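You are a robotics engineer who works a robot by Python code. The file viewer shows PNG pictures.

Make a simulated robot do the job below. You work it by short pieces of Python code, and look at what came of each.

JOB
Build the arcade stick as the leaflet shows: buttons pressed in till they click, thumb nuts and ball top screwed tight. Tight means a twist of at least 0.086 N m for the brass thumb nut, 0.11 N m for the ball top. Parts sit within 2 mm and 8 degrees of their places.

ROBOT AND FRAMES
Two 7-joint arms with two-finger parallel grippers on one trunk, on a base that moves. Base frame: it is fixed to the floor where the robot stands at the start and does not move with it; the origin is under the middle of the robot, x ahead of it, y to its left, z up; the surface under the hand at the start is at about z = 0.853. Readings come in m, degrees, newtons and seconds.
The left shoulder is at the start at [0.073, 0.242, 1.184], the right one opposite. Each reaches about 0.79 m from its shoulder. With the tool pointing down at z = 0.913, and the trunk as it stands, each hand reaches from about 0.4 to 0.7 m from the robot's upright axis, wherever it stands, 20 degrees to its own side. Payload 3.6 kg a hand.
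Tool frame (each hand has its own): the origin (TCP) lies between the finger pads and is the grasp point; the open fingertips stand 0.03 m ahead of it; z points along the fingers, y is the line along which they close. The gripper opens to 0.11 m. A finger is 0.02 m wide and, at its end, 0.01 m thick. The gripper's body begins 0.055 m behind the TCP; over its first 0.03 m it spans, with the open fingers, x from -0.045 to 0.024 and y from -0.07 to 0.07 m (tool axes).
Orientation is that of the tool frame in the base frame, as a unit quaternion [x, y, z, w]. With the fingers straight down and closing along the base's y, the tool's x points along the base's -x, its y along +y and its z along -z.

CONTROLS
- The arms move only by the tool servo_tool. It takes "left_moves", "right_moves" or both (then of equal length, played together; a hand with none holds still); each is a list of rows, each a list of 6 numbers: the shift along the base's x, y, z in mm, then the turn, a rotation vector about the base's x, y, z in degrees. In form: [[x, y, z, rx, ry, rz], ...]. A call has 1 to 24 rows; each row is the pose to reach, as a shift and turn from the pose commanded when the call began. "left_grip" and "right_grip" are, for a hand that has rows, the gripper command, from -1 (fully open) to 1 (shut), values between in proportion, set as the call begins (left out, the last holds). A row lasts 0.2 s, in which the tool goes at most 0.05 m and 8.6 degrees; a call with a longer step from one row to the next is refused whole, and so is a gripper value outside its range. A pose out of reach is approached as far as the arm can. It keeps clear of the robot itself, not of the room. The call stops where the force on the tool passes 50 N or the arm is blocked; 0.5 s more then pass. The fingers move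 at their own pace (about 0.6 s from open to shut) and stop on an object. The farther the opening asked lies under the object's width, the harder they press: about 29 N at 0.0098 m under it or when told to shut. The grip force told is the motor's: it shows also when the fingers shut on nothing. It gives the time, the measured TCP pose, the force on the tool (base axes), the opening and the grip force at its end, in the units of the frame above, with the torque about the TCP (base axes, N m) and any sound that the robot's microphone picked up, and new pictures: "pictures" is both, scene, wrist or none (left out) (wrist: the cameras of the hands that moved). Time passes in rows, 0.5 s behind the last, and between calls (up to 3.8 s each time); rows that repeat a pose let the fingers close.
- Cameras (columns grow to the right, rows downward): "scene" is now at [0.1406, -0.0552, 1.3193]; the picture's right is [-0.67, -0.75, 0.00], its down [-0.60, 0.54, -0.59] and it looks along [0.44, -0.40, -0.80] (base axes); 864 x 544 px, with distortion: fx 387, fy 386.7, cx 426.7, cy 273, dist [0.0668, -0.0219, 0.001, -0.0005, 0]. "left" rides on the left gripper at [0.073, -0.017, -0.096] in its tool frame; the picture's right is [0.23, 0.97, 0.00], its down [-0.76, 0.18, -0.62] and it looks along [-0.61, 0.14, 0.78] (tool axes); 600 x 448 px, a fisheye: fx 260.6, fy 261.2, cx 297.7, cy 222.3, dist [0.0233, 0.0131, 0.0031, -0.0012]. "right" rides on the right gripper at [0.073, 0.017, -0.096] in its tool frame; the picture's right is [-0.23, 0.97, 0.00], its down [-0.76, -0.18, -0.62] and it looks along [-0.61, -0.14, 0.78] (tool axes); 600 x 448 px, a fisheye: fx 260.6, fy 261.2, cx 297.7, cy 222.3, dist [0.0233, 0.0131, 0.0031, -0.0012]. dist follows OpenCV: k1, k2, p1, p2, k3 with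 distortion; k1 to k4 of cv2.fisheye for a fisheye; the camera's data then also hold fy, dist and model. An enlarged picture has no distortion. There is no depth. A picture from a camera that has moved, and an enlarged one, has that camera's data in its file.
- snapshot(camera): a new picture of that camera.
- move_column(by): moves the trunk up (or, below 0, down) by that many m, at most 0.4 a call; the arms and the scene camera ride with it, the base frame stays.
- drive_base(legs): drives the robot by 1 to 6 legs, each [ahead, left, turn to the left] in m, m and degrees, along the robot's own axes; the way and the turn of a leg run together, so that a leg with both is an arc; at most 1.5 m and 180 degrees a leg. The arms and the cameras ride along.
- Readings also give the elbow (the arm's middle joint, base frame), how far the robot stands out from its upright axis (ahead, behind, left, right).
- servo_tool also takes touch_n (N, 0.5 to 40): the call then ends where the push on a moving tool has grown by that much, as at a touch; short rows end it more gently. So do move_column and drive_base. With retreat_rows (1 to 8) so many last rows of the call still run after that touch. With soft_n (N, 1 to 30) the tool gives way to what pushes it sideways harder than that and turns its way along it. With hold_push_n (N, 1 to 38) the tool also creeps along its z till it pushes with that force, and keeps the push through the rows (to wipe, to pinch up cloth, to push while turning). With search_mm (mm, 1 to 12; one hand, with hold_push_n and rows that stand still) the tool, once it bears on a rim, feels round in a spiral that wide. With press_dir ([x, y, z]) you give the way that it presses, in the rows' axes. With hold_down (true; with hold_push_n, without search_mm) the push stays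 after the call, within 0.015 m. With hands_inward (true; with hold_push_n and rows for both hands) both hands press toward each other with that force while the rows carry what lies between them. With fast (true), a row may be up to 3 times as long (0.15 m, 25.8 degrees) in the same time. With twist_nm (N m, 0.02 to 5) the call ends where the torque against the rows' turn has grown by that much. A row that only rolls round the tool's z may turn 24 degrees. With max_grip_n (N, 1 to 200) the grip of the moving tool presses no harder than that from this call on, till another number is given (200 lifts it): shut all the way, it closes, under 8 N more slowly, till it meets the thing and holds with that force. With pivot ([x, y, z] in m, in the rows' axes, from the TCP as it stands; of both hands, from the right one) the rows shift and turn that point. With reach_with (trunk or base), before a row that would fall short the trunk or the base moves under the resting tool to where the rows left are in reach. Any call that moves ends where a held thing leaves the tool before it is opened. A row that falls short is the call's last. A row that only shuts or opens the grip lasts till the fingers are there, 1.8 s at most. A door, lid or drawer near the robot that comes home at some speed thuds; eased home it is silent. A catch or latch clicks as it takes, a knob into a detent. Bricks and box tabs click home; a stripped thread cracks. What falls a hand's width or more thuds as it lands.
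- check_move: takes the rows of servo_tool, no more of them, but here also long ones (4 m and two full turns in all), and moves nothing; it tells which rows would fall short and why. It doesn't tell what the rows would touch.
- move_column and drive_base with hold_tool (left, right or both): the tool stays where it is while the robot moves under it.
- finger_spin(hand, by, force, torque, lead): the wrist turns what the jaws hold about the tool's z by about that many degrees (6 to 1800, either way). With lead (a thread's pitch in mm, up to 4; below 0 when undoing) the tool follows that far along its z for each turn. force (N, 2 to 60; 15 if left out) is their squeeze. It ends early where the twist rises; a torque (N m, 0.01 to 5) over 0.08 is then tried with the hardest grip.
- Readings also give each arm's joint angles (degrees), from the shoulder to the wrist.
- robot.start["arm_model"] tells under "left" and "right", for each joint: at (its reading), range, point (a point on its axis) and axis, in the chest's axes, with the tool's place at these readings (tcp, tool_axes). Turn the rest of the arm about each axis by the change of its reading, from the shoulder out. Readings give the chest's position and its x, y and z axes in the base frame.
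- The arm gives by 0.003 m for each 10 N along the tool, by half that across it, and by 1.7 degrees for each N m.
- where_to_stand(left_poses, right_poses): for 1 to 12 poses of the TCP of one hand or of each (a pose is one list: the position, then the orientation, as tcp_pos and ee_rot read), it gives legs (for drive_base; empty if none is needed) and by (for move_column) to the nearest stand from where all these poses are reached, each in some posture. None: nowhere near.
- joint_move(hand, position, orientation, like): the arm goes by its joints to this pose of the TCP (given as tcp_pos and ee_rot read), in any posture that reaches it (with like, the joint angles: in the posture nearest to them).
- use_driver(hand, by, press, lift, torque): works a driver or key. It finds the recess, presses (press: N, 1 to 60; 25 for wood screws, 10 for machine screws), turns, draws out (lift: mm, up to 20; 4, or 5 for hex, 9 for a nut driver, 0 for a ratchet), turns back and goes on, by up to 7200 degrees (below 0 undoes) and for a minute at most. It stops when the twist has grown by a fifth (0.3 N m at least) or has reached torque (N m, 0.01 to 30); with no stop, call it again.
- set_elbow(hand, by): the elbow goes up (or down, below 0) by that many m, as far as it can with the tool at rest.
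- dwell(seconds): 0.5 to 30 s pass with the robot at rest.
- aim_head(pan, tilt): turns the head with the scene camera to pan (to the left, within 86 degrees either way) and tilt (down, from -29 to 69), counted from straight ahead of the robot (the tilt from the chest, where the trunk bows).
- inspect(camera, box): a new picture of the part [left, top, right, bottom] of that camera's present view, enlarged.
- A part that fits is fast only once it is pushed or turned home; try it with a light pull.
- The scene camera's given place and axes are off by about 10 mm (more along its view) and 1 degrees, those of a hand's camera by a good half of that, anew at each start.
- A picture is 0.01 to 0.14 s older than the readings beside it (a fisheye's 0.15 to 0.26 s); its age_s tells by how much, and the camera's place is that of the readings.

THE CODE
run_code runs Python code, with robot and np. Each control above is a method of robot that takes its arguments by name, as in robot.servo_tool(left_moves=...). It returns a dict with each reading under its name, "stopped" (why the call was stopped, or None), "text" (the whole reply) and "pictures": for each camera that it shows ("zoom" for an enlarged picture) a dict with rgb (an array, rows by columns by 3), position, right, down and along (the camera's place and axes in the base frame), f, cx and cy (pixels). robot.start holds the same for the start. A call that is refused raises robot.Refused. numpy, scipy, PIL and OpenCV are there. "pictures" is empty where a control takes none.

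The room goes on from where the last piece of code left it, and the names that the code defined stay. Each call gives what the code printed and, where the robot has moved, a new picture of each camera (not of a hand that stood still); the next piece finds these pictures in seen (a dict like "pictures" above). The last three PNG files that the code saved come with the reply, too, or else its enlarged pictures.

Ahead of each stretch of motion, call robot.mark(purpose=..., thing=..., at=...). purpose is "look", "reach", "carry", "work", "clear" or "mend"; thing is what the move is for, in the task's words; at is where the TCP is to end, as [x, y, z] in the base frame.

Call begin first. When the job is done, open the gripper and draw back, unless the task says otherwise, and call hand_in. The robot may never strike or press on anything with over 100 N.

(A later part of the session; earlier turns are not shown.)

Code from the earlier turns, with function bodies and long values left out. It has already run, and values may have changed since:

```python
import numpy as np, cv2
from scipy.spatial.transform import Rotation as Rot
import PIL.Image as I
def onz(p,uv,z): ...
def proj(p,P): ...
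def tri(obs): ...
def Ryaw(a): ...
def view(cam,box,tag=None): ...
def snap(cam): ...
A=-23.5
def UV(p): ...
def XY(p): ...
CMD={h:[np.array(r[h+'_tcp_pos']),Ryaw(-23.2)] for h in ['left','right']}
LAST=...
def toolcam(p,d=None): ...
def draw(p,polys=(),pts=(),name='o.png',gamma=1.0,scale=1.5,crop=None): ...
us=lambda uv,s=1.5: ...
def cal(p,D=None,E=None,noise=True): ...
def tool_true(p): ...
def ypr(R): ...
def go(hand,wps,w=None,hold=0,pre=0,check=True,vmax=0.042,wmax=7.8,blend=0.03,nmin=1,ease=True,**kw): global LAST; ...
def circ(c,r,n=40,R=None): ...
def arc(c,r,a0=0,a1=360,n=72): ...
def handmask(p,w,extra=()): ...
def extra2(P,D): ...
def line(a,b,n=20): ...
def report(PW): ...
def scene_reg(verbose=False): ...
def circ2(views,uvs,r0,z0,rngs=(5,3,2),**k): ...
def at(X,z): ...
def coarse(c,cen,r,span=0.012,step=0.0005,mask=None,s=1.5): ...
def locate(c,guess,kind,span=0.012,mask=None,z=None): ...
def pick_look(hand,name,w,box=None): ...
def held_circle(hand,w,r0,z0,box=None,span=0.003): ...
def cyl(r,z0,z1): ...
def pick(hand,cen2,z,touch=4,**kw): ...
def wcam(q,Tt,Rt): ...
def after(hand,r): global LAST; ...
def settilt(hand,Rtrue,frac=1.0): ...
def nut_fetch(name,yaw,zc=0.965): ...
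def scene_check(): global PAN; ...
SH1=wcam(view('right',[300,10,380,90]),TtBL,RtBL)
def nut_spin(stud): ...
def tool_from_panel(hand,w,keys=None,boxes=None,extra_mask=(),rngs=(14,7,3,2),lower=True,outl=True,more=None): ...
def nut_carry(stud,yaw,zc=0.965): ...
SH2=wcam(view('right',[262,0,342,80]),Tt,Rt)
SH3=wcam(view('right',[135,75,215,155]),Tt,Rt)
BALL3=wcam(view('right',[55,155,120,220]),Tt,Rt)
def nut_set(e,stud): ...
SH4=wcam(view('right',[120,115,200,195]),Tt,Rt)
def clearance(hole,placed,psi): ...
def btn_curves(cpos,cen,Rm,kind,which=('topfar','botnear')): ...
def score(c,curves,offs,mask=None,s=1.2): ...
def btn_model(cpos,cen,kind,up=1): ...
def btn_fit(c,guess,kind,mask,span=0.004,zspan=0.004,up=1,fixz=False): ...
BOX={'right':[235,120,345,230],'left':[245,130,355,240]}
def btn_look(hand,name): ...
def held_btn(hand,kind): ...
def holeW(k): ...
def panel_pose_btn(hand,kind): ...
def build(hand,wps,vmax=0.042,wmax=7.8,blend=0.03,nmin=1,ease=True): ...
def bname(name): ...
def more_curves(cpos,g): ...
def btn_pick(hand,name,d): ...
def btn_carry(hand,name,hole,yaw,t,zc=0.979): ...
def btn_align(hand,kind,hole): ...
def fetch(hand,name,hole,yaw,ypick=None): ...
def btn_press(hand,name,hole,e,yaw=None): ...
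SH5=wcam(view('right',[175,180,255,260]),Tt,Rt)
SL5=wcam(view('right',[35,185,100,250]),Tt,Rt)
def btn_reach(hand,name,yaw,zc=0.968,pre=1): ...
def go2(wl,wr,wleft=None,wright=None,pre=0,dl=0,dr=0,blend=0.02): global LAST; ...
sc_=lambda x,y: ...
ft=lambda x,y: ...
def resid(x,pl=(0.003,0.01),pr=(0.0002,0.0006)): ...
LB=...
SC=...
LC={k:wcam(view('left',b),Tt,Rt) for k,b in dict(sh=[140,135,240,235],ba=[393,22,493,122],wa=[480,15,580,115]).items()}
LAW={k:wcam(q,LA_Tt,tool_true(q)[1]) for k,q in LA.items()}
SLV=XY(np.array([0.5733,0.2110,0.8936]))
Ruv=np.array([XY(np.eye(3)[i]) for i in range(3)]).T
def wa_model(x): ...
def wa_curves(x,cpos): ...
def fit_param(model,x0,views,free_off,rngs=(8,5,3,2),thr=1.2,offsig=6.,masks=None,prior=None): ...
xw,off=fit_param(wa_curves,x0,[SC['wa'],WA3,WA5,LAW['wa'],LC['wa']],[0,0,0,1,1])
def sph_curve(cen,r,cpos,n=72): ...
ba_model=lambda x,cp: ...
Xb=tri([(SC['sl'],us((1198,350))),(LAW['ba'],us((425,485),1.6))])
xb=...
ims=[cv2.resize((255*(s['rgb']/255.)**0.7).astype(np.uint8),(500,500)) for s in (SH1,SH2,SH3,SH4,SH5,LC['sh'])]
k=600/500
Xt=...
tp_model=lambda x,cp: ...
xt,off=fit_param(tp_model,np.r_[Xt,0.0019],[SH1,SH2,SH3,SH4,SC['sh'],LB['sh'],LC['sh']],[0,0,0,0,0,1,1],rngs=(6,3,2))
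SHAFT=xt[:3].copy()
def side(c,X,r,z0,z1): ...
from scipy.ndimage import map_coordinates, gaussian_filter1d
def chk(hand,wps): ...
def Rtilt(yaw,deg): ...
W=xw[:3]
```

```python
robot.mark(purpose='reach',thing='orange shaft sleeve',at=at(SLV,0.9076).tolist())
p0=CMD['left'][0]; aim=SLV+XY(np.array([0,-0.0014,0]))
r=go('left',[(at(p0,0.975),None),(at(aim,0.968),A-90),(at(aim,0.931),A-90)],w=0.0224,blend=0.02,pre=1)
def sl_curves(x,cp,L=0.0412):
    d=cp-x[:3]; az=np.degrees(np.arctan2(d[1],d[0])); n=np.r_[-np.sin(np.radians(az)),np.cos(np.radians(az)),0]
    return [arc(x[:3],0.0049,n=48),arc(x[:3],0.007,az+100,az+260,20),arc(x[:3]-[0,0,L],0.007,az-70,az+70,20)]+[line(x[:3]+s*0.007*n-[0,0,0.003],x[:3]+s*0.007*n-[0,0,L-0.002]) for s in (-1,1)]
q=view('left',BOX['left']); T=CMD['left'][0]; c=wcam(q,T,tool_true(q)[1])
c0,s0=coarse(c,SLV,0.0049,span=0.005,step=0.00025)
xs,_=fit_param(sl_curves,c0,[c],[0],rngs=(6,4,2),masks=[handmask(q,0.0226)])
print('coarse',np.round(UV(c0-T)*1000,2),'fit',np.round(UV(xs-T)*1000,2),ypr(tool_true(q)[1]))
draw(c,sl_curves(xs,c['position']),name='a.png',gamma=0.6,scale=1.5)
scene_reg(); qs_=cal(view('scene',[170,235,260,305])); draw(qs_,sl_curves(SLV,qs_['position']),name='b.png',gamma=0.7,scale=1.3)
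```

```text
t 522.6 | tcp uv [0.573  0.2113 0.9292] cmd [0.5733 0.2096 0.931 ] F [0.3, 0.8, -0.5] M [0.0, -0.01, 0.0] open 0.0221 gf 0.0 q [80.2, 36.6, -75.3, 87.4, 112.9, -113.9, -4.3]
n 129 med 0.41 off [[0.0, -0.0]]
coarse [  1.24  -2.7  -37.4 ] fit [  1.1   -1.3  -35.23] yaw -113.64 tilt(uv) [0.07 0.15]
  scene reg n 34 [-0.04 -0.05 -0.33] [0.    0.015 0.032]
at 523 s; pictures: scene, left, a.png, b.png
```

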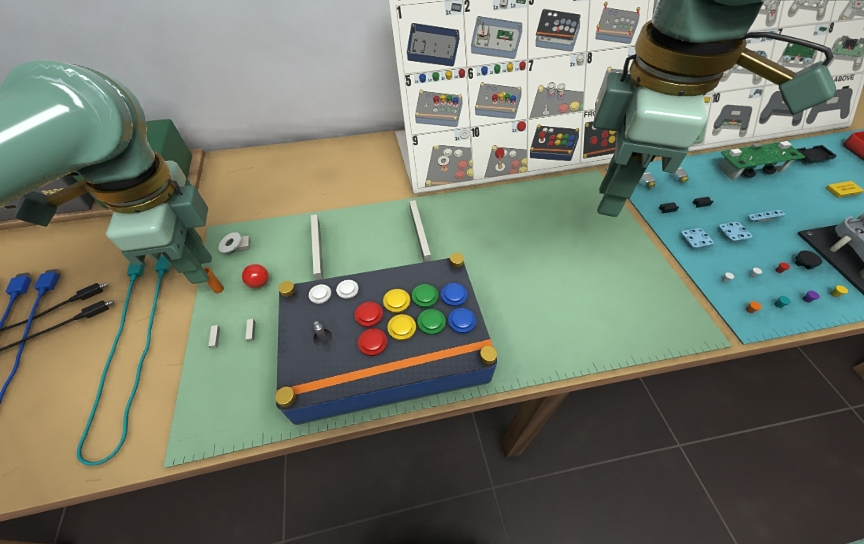

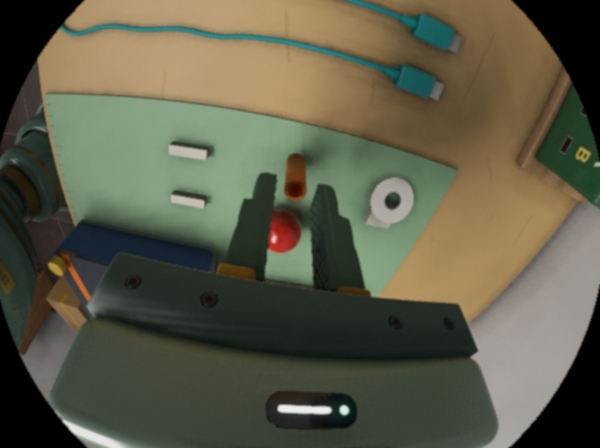

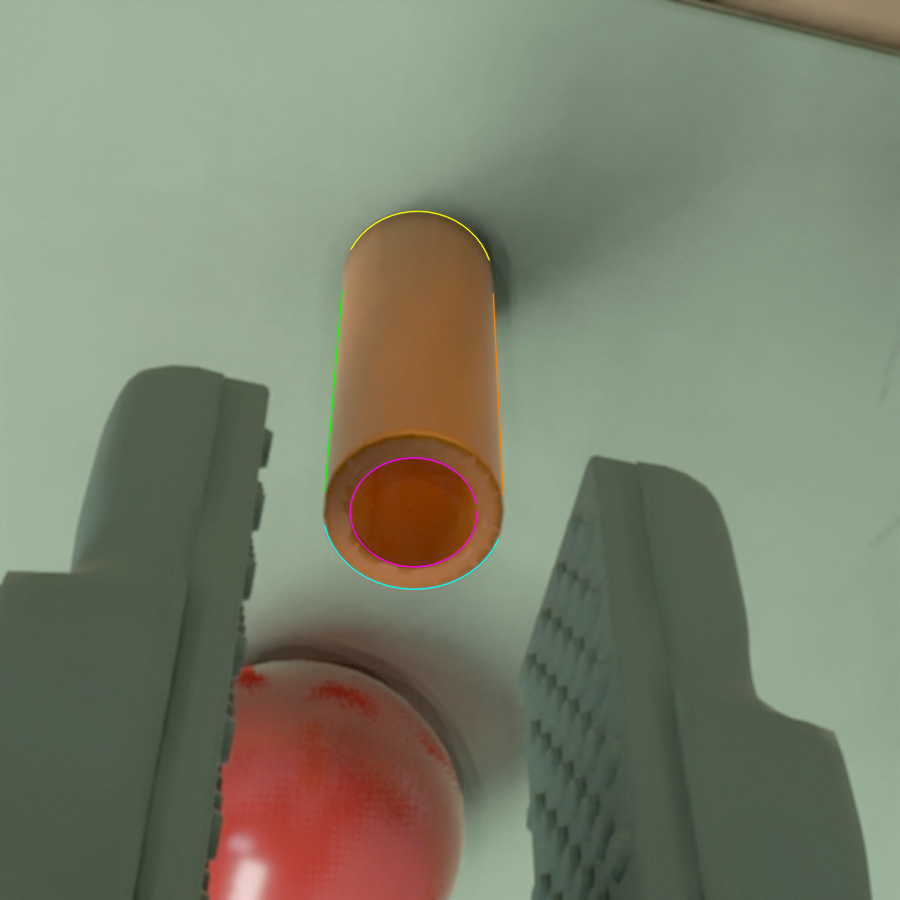

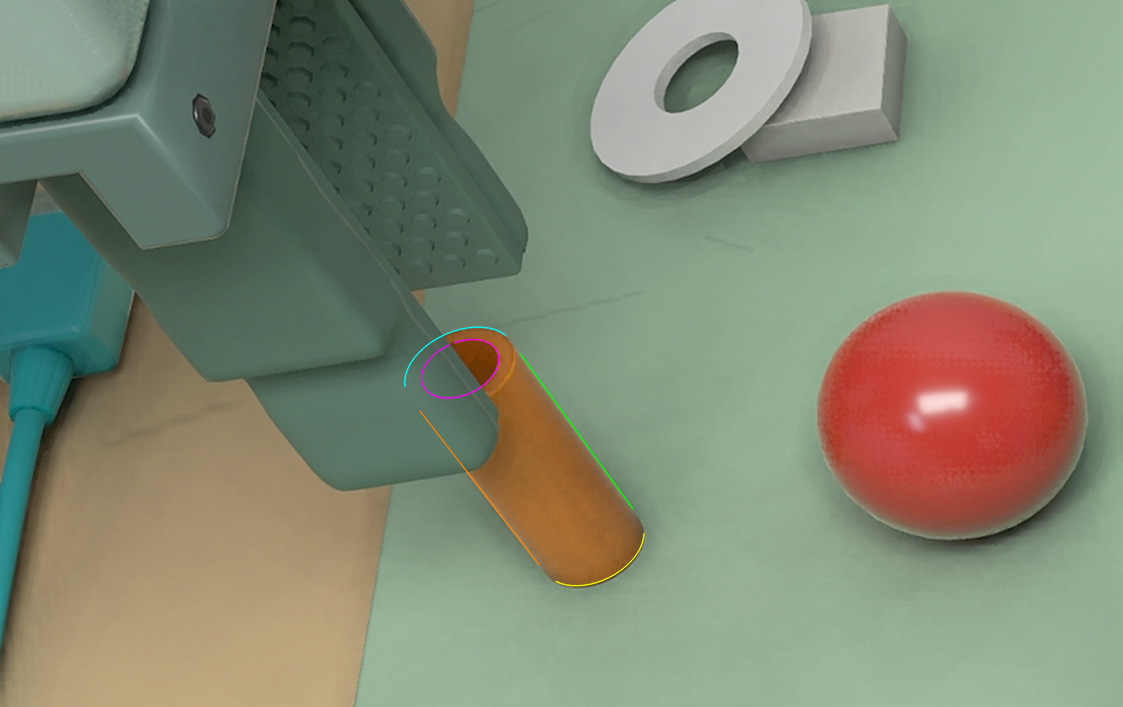

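```python
LD={'wa':view('left',[342,152,442,252]),'ba':view('left',[235,180,335,280]),'sl':q}; LD_T=T.copy()
d=xs-T; p0=CMD['left'][0]
r=go('left',[(p0+[d[0],d[1],-0.003],None),(p0+[d[0],d[1],d[2]+0.014],None)],touch_n=3,vmax=0.005,blend=0.001,ease=False)
assert not r['stopped']
def sl_tool(x,cp,L=0.0412):
    # sleeve in the tool frame: top centre, lean about x and y
    R=Rot.from_rotvec([x[3],x[4],0]).as_matrix()@np.diag([-1.,1,-1]); cl=R.T@(cp-x[:3])
    return [C@R.T+x[:3] for C in sl_curves(np.zeros(3),cl,L)]
def held_sleeve(x0=np.array([0,0,0.014,0,0.])):
    q=view('left',BOX['left']); tc=toolcam(q)
    x,_=fit_param(sl_tool,x0,[tc],[0],rngs=(10,6,3,2),masks=[handmask(q,LAST['left_opening']-0.001)],prior=np.array([.003,.003,.003,.03,.03]),thr=0.8)
    R=Rot.from_rotvec([x[3],x[4],0]).as_matrix(); bot=x[:3]+R@[0,0,0.0412]
    print('sleeve top',np.round(x[:3]*1000,2),'lean deg',np.round(np.degrees(x[3:]),2),'bottom',np.round(bot*1000,2))
    draw(tc,sl_tool(x,tc['position']),name='a.png',gamma=0.6,scale=1.5); return x,bot
x_pre,_=held_sleeve()
assert abs(x_pre[1])<0.0012 and abs(x_pre[0])<0.002
r=go('left',[(CMD['left'][0],None)],w=0.0)
x_h,bot_h=held_sleeve(x_pre)
```

```text
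t 524.0 | tcp uv [0.5729 0.2091 0.908 ] cmd [0.5744 0.2083 0.9098] F [0.1, 0.4, 0.2] M [0.01, 0.0, 0.02] open 0.0221 gf 0.1 q [77.7, 35.9, -75.1, 86.1, 109.6, -111.5, -6.2]
n 95 med 0.35 off [[0.0, -0.0]]
sleeve top [-0.95  0.66 15.34] lean deg [0.63 2.21] bottom [ 0.64  0.21 56.51]
t 524.8 | tcp uv [0.5729 0.2091 0.9079] cmd [0.5744 0.2083 0.9098] F [-0.7, 0.5, 0.5] M [0.01, 0.03, 0.04] open 0.013 gf 29.0 q [77.7, 35.9, -75.1, 86.1, 109.6, -111.5, -6.2]
    None ['left_mean force: [-0.05, -0.21, -0.29]', 'right_mean force: [0.0, 0.25, -0.52]']
n 61 med 0.24 off [[-0.0, 0.0]]
sleeve top [ 0.57 -0.07 12.89] lean deg [-0.03  0.01] bottom [ 0.58 -0.04 54.09]
at 525 s; pictures: scene, left, a.png
```

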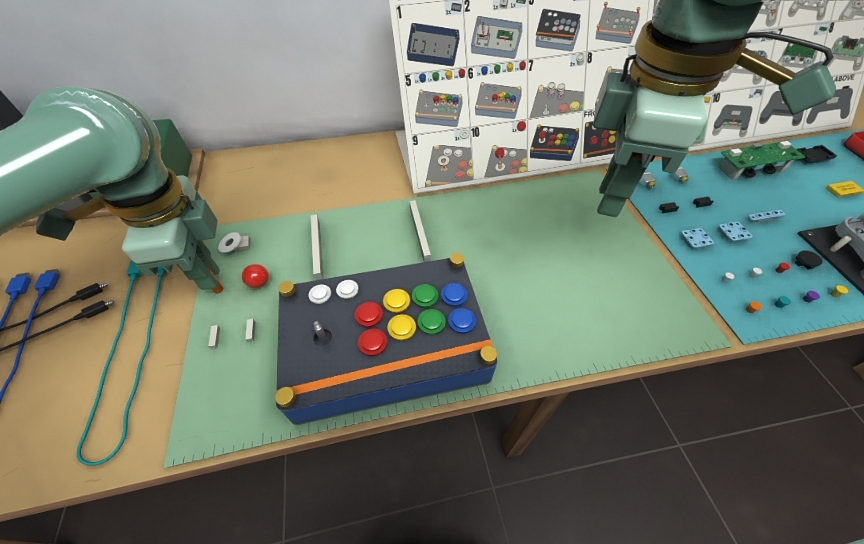

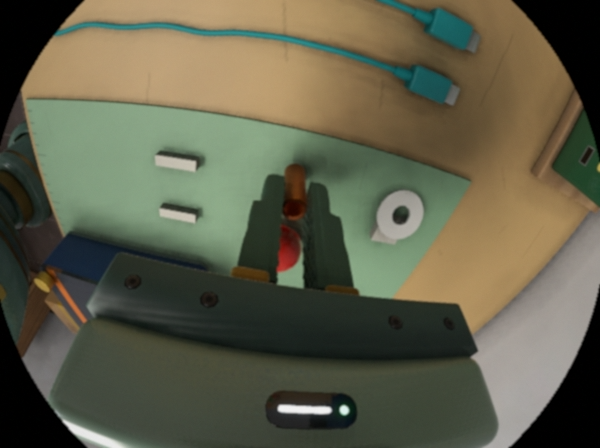

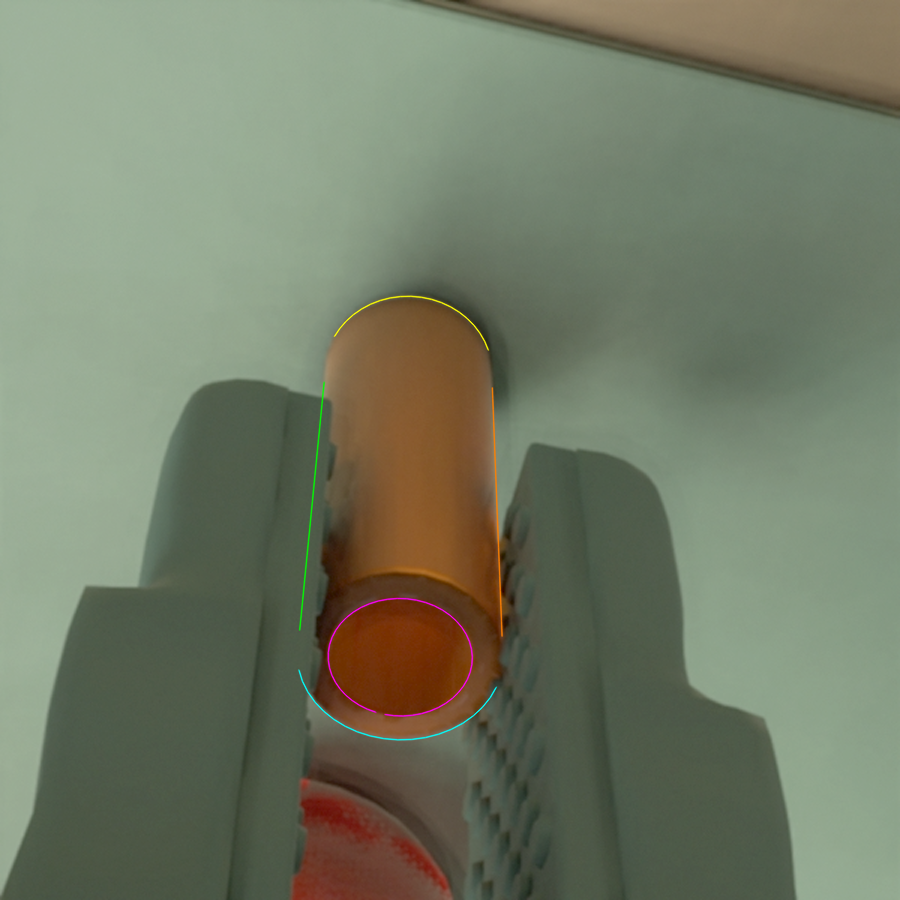

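```python
LD2={'wa':view('left',[350,167,450,267]),'sl':view('left',BOX['left'])}; LD2_T=CMD['left'][0].copy()
robot.mark(purpose='carry',thing='orange shaft sleeve',at=at(SHAFT,0.944).tolist())
p0=CMD['left'][0]; aim=SHAFT+XY(np.array([0,-0.0018,0]))
r=go('left',[(at(p0,1.012),None),(at(aim,1.014),A-110),(at(aim,1.000),A-110)],blend=0.03)
x_h,bot_h=held_sleeve(x_h)
def panel_pose_held(extra):
    return tool_from_panel('left',LAST['left_opening'],keys=['stick'] if 'washer' not in globals().get('DONE',[]) else [],extra_mask=extra,more=more_curves,rngs=(12,6,3,2))
Tt,Rt,pt,qs=panel_pose_held([cyl(0.0077,0.012,0.056)])
print('shaft - sleeve bottom',np.round(UV(SHAFT-(Tt+Rt@bot_h))*1000,2))
scene_reg(); q2=cal(view('scene',[280,275,360,355])); 
top=Tt+Rt@x_h[:3]
draw(q2,sl_curves(top,q2['position'])+[circ(SHAFT,0.002),circ(at(SHAFT,0.9297),0.0045)],name='c.png',gamma=0.7,scale=1.5)
```

```text
t 527.4 | tcp uv [0.4328 0.0607 0.9987] cmd [0.4333 0.0592 1.    ] F [0.0, 0.8, -0.1] M [0.0, -0.02, -0.01] open 0.013 gf 28.9 q [92.1, 24.3, -83.2, 114.4, 126.7, -118.8, 19.1]
n 63 med 0.19 off [[0.0, 0.0]]
sleeve top [ 0.67 -0.08 12.78] lean deg [-0.07 -0.29] bottom [ 0.46 -0.03 53.97]
  fit n 505 med px 0.42
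tool [0.4341 0.0606 0.9982] yaw -133.83 tilt(uv) [-0.18  0.34] | off cmd mm [ 0.8   1.38 -1.76] | given yaw -133.80 tilt(uv) [0.04 0.21]
shaft - sleeve bottom [-0.76 -0.33 -4.08]
  scene reg n 34 [-0.08 -0.05 -0.29] [0.003 0.016 0.028]
at 527 s; pictures: scene, left, a.png, b.png, c.png
```

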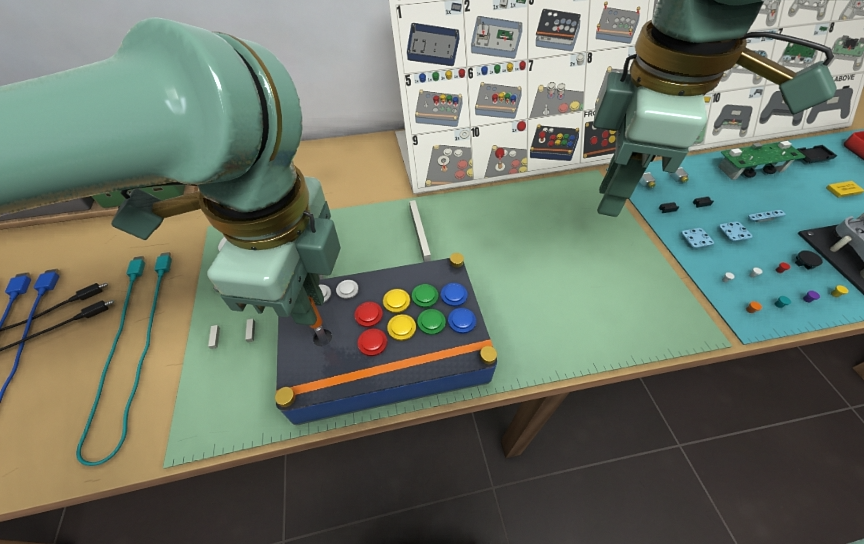

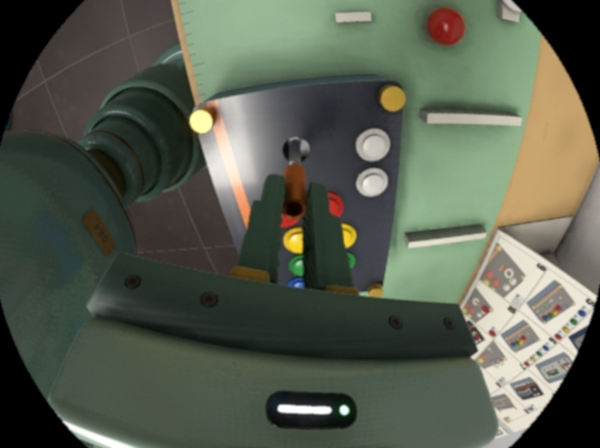

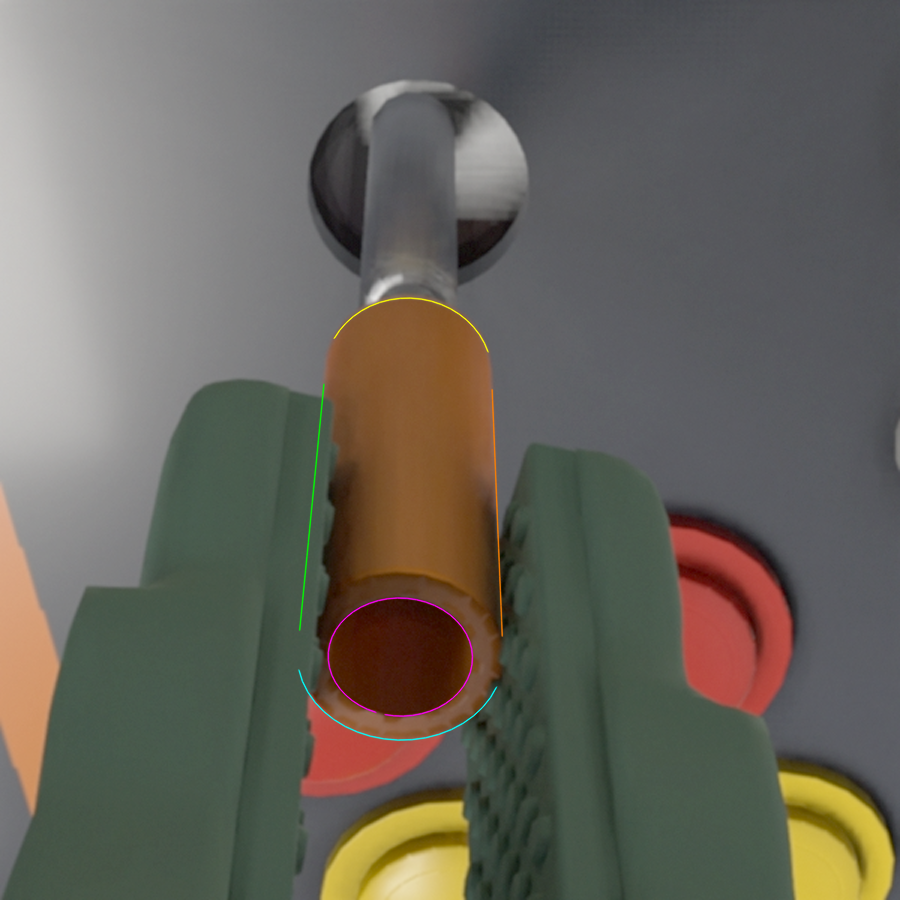

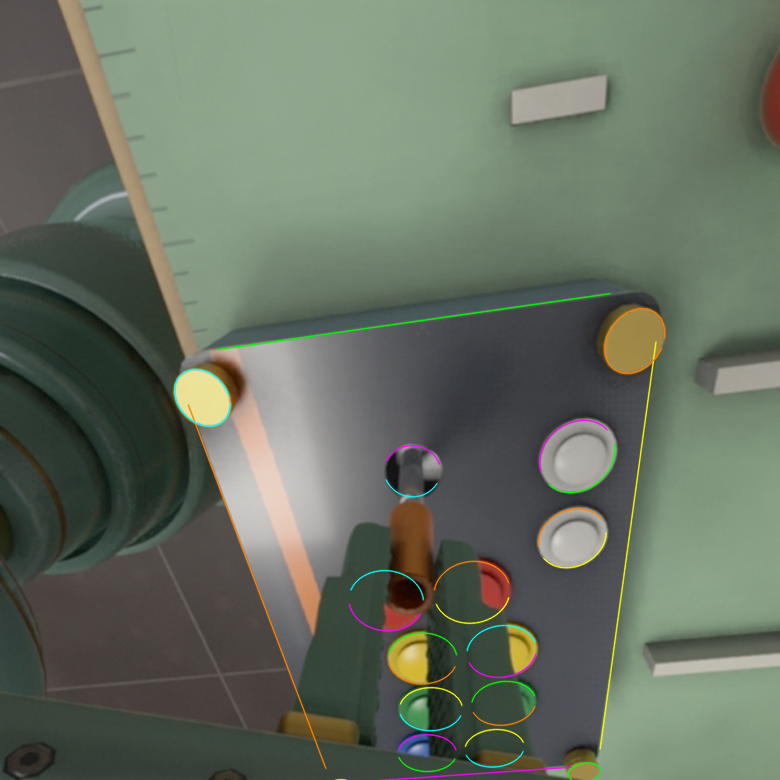

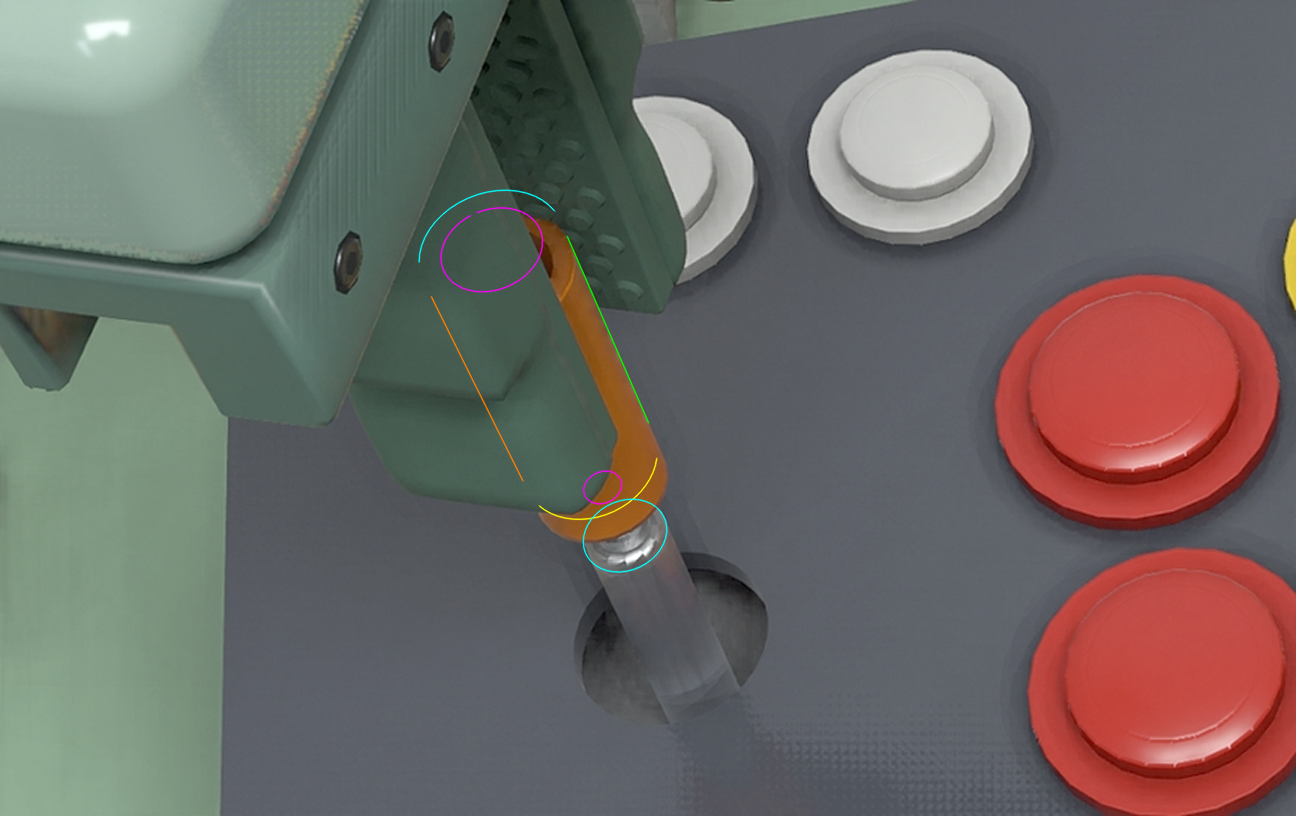

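```python
ql=view('left',BOX['left']); cl=wcam(ql,Tt,Rt)
# register the left picture on the shaft itself (its sides) and the hole
def m_poly(c,polys,s=1.5):
    m=np.zeros(c['rgb'].shape[:2],np.uint8)
    for P in polys: cv2.fillPoly(m,[np.round(us(np.array(P),s)).astype(np.int32)],1)
    return m
ms=m_poly(q2,[[(530,520),(590,522),(630,450),(560,285),(535,205),(600,200),(700,480),(640,560),(540,560)]])
def sl_w(x,cp):
    d=cp-x[:3]; az=np.degrees(np.arctan2(d[1],d[0])); n=np.r_[-np.sin(np.radians(az)),np.cos(np.radians(az)),0]; L=x[4]; r=x[3]
    return [arc(x[:3],0.0049,n=48),arc(x[:3],r,az+80,az+280,30),arc(x[:3]-[0,0,L],r,az-80,az+80,30)]+[line(x[:3]+s*r*n-[0,0,0.003],x[:3]+s*r*n-[0,0,L-0.002]) for s in (-1,1)]
x0=np.r_[top+XY(np.array([-0.0005,-0.0005,-0.0022])),0.007,0.0412]
xj,_=fit_param(sl_w,x0,[cl,q2],[0,0],rngs=(8,5,3,2),masks=[handmask(ql,0.012),ms],thr=0.8,prior=np.array([.003,.003,.003,.0001,.0005]))
print(UV(xj[:3]),xj[3:]*1000,'shaft - bottom',np.round(UV(SHAFT-(xj[:3]-[0,0,xj[4]]))*1000,2),'top in tool',np.round(Rt.T@(xj[:3]-Tt)*1000,2))
draw(cl,sl_w(xj,cl['position'])+side(cl,SHAFT,0.0045,0.895,0.9297)+[circ(at(SHAFT,0.9297),0.0045),circ(holeW('stick'),0.011)],name='a.png',gamma=0.6,scale=1.8)
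draw(q2,sl_w(xj,q2['position'])+side(q2,SHAFT,0.0045,0.895,0.9297),name='c.png',gamma=0.7,scale=3,crop=[280,110,580,500])
```

```text
n 95 med 0.29 off [[0.0, 0.0], [-0.0, 0.1]]
[0.433  0.061  0.9838] [ 7.0163 42.2123] shaft - bottom [ 0.34  0.07 -1.36] top in tool [-0.13 -1.12 14.48]
at 527 s; pictures: a.png, c.png
```

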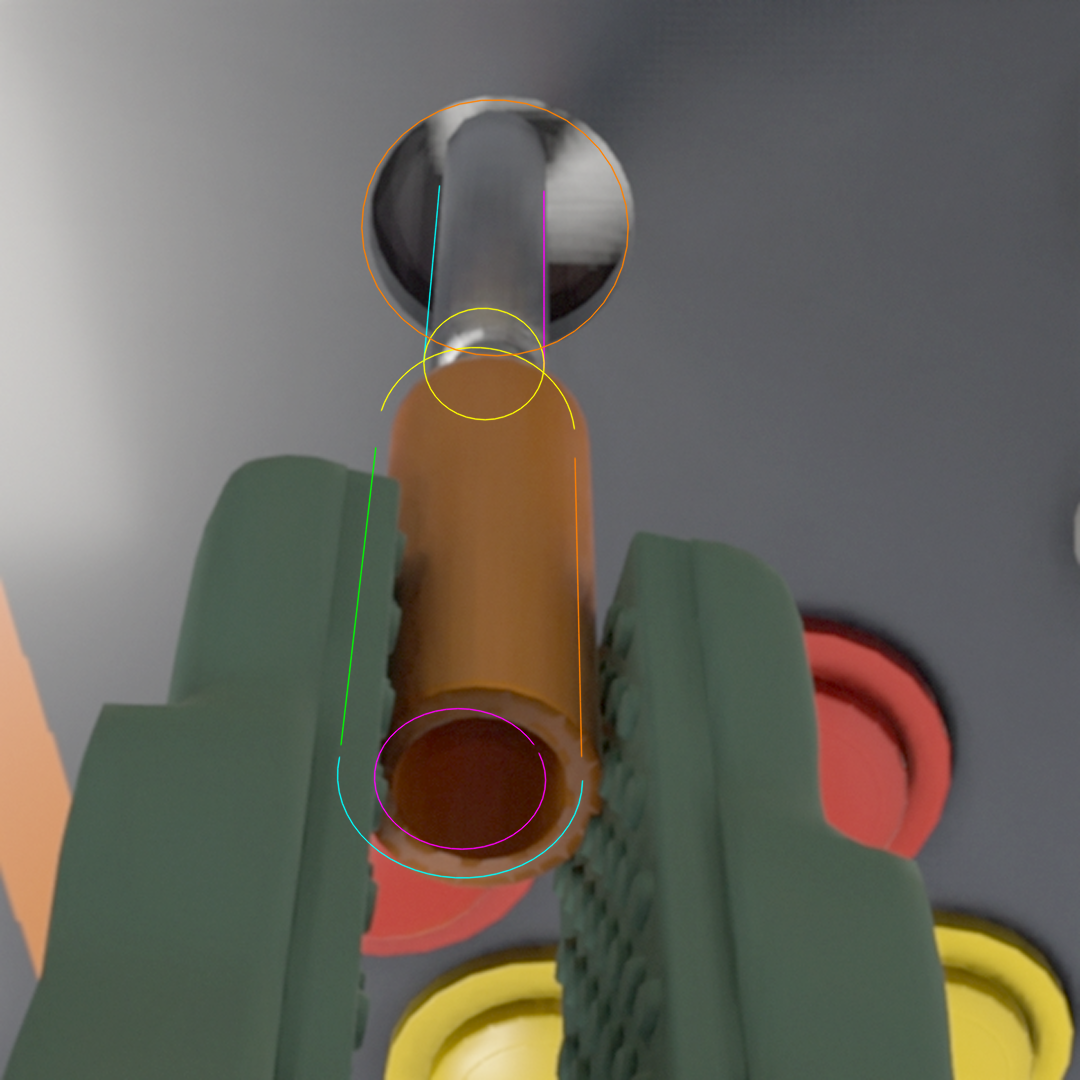

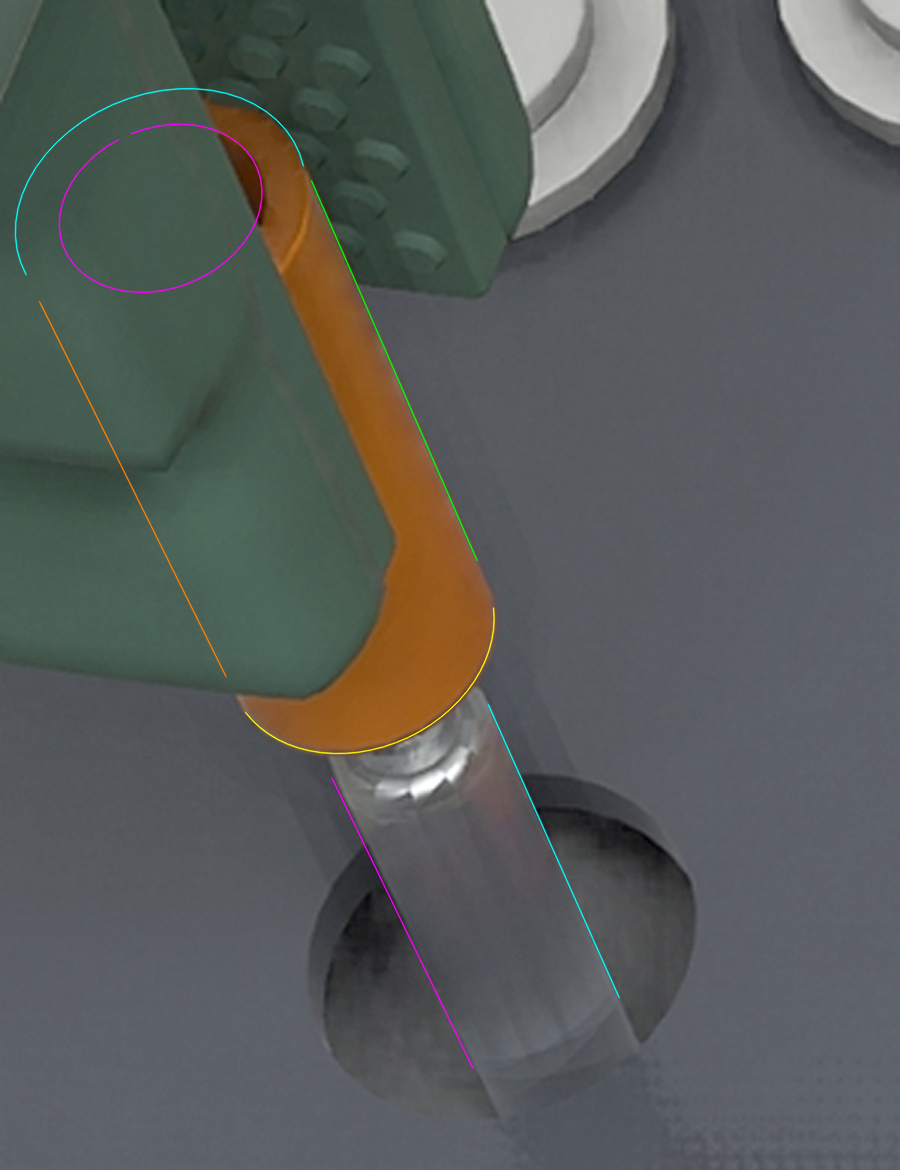

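```python
def sh_w(x,cp):
    c_={'position':cp}; return side(c_,SHAFT,0.0044,0.897,0.926)+[arc(holeW('stick'),0.011,n=48)]
_,offL=fit_param(sh_w,np.zeros(1),[cl],[1],rngs=(6,3,2),prior=np.array([1.]),thr=0.8)
cl2=dict(cl);cl2['cx']+=offL[0,0];cl2['cy']+=offL[0,1]
xl,_=fit_param(sl_w,np.r_[top+XY(np.array([-0.0003,0,0])),0.007,0.0412],[cl2],[0],rngs=(6,3,2),masks=[handmask(ql,0.012)],thr=0.8,prior=np.array([.003,.003,.003,.00002,.0002]))
print('left only',UV(xl[:3]),xl[3:]*1000)
obs=[(cl2,proj(cl2,xl[:3]-[0,0,xl[4]])),(q2,proj(q2,xj[:3]-[0,0,xj[4]]))]
B=tri(obs); print('bottom',UV(B),'shaft - bottom',np.round(UV(SHAFT-B)*1000,2),[np.round(proj(c,B)-uv,1) for c,uv in obs],'in tool',np.round(Rt.T@(B-Tt)*1000,2))
xx=np.r_[B+[0,0,0.0418],0.007,0.0418]
draw(cl2,sl_w(xx,cl['position'])+sh_w(0,cl['position']),name='a.png',gamma=0.6,scale=1.8)
```

```text
n 76 med 0.51 off [[3.2, -2.1]]
n 73 med 0.29 off [[-0.0, -0.0]]
left only [0.4337 0.0611 0.9853] [ 6.9987 41.1713]
bottom [0.4331 0.0605 0.9421] shaft - bottom [ 0.19  0.54 -1.92] [array([-3.4, -3. ]), array([ 2.1, -3. ])] in tool [-0.71 -0.61 56.13]
at 527 s; pictures: a.png
```

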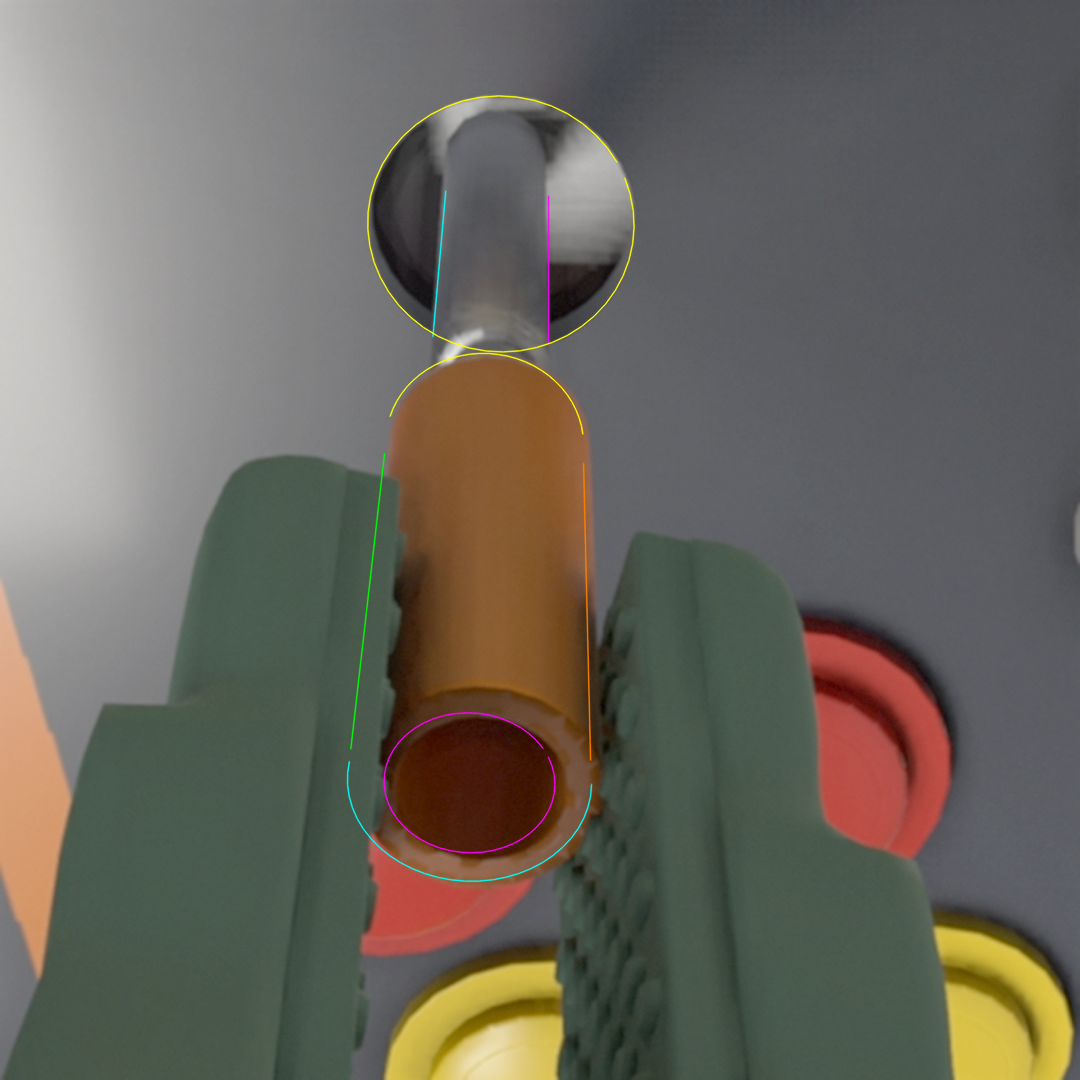

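```python
robot.mark(purpose='work',thing='orange shaft sleeve',at=at(SHAFT,0.945).tolist())
p0=CMD['left'][0]; tp=p0+XY(np.array([-0.0003,0.0001,0]))
r=go('left',[(tp+[0,0,-0.001],None),(at(tp,0.941),None)],touch_n=6,vmax=0.005,blend=0.0005,ease=False)
x_h2,bot_h2=held_sleeve(x_h)
Tt,Rt,pt,qs=panel_pose_held([cyl(0.0077,0.012,0.056)])
print('sleeve top',UV(Tt+Rt@x_h2[:3]),'bottom',UV(Tt+Rt@bot_h2))
```

```text
t 530.5 | tcp uv [0.4335 0.0598 0.9451] cmd [0.433  0.0593 0.9451] F [-0.1, -0.3, 2.6] M [-0.01, -0.01, 0.0] open 0.013 gf 29.0 q [84.4, 24.4, -84.9, 113.3, 116.6, -115.9, 15.9]
     ["stopped in row 12 (left hand): the force on the tool changed by as much as was asked; the commanded pose now lies on the row's line, as far along as the tool got"]
n 33 med 0.37 off [[0.0, -0.0]]
sleeve top [ 0.51 -0.64 11.34] lean deg [-0.46  1.21] bottom [ 1.38 -0.31 52.53]
  fit n 317 med px 0.45
tool [0.4336 0.0611 0.9437] yaw -133.93 tilt(uv) [0.   0.27] | off cmd mm [ 0.57  1.78 -1.4 ] | given yaw -133.70 tilt(uv) [0.09 0.16]
sleeve top [0.4332 0.0619 0.9324] bottom [0.4338 0.0628 0.8912]
at 531 s; pictures: scene, left, a.png, b.png
```

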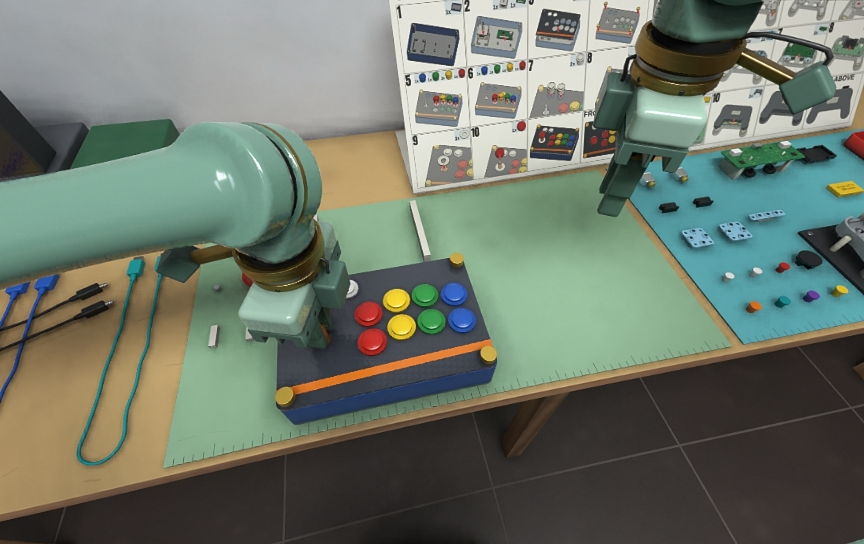

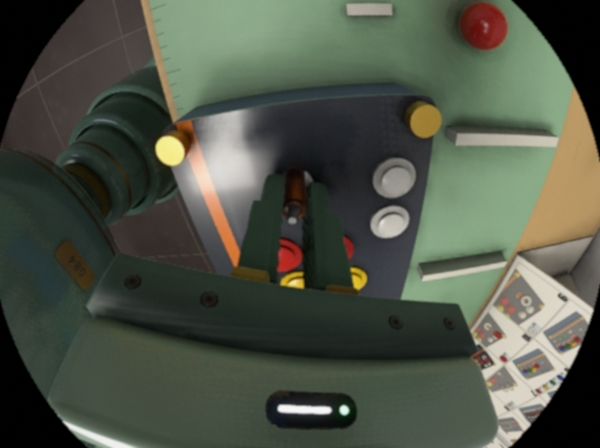

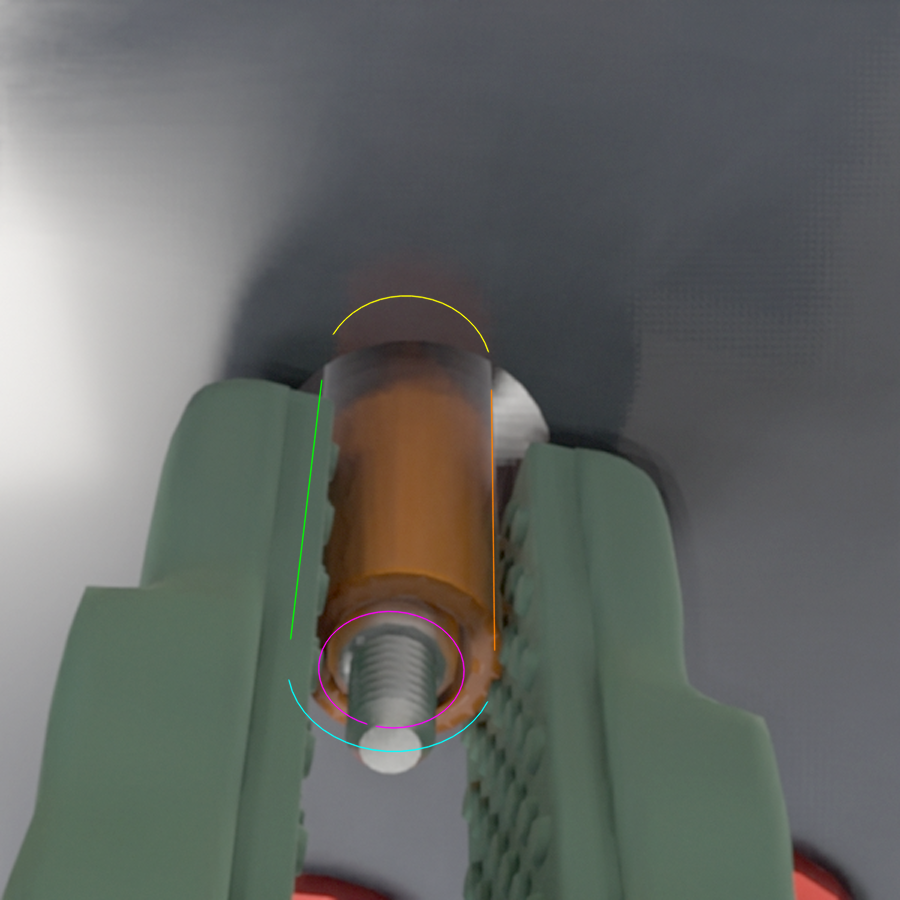

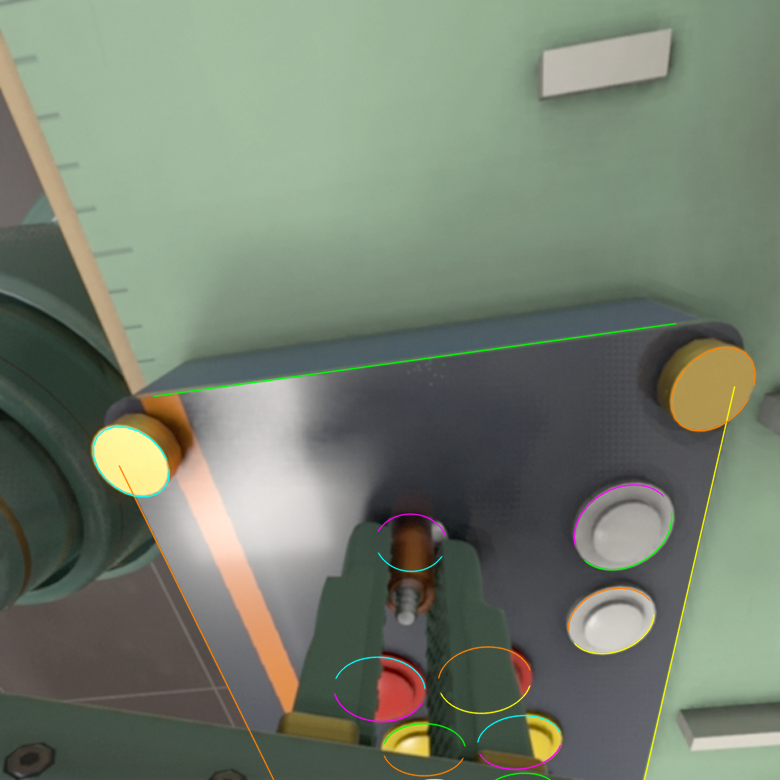

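```python
sp=cal(snap('scene'))
for nm,uv,z in [('tray corner',(198,205),0.851),('tray back',(203,152),0.86),('leaflet left foot',(416,192),0.852)]: print(nm,np.round(UV(onz(sp,np.array(uv,float),z)),3))
cL=wcam(snap('left'),Tt,Rt)
NW=Ruv@Rot.from_rotvec([xw[3],xw[4],0]).apply([0,0,1.]); RW=Rtilt(A-90,np.degrees(xw[3])); TW=W+0.026*NW
print(UV(NW),UV(RW[:,2]),UV(TW))
for nm,P in dict(cam=[0.08,-0.017,-0.1],camlow=[0.1,-0.017,-0.075],b1=[0.024,0.07,-0.055],b2=[0.024,-0.07,-0.055]).items(): print(nm,np.round(UV(TW+RW@P),3))
print(chk('left',[(at(CMD['left'][0],0.985),A-110),(at(TW+0.06*NW,0.96),RW),(TW+0.015*NW,RW),(TW,RW)]))
```

```text
tray corner [0.762 0.262 0.851]
tray back [0.898 0.266 0.86 ]
leaflet left foot [ 0.719 -0.103  0.852]
[-0.0002  0.3241  0.946 ] [-0.     -0.3241 -0.946 ] [0.655  0.2092 0.8849]
cam [0.638 0.317 0.954]
camlow [0.638 0.328 0.923]
b1 [0.725 0.25  0.929]
b2 [0.585 0.25  0.929]
every row is in reach
at 531 s; pictures: scene
```

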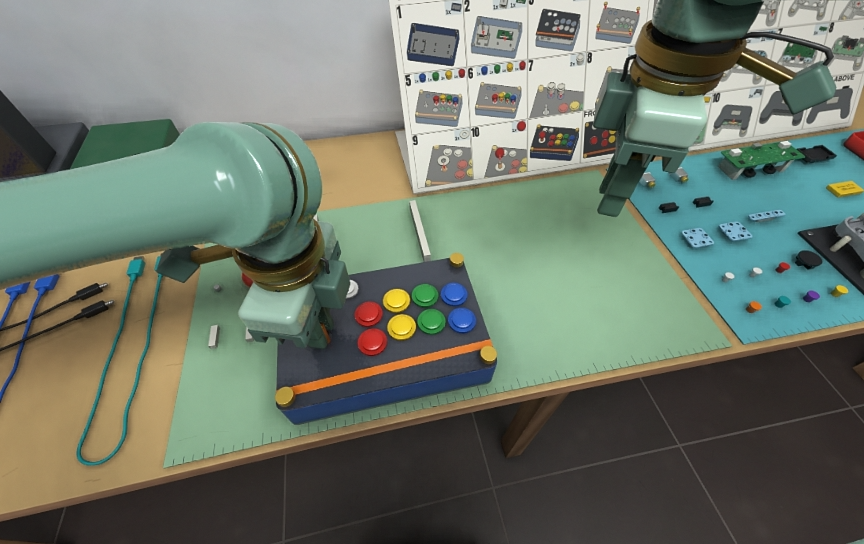

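```python
robot.mark(purpose='reach',thing='white dust washer',at=TW.tolist())
p0=CMD['left'][0]; BIAS=XY(np.array([0.0008,-0.0022,0.002]))
r=go('left',[(at(p0,0.992),None),(TW+0.075*NW+BIAS,RW),(TW+0.016*NW+BIAS,RW)],w=0.048,blend=0.02,pre=1)
def wa_tool(x,cp):
    R=Rot.from_rotvec([x[3],x[4],0]).as_matrix()@np.diag([-1.,1,-1]); cl=R.T@(cp-x[:3]); az=np.degrees(np.arctan2(cl[1],cl[0])); ro,ri,th=0.01894,0.00747,0.002
    C=[arc([0,0,0],ro,n=72),arc([0,0,0],ri,n=40),arc([0,0,-th],ro,az-45,az+45,16),arc([0,0,-th],ri,az+135,az+225,12)]
    return [c@R.T+x[:3] for c in C]
def see_washer(z0,x0=None):
    q=view('left',[235,115,365,245]); tc=toolcam(q); m=handmask(q,LAST['left_opening']-0.0005)
    if x0 is None:
        c0,s0=coarse(tc,np.array([0,0,z0]),0.01894,span=0.005,step=0.00025,mask=m); x0=np.r_[c0,0,0]
    x,_=fit_param(wa_tool,x0,[tc],[0],rngs=(5,3,2),masks=[m],prior=np.array([.003,.003,.003,.05,.05]),thr=0.8)
    print('washer top in tool mm',np.round(x[:3]*1000,2),'lean deg',np.round(np.degrees(x[3:]),2))
    draw(tc,wa_tool(x,tc['position']),name='a.png',gamma=0.8,scale=1.5); return x,q
xwt,qw=see_washer(0.042)
Rq=tool_true(qw)[1]; print(ypr(Rq),'tool by washer',UV(W-Rq@xwt[:3]),'wanted',UV(TW+0.016*NW))
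```

```text
t 534.4 | tcp uv [0.6549 0.2138 0.9025] cmd [0.6558 0.2122 0.9021] F [-0.5, 0.0, -0.9] M [0.02, -0.03, 0.0] open 0.0482 gf 0.2 q [75.8, 26.3, -62.1, 54.0, 112.9, -102.1, -37.1]
n 133 med 0.14 off [[-0.0, 0.0]]
washer top in tool mm [ 0.92  1.07 43.04] lean deg [ 0.01 -0.4 ]
yaw -113.97 tilt(uv) [ -0.17 -18.4 ] tool by washer [0.6541 0.2137 0.9014] wanted [0.655  0.2144 0.9001]
at 534 s; pictures: scene, left, a.png
```

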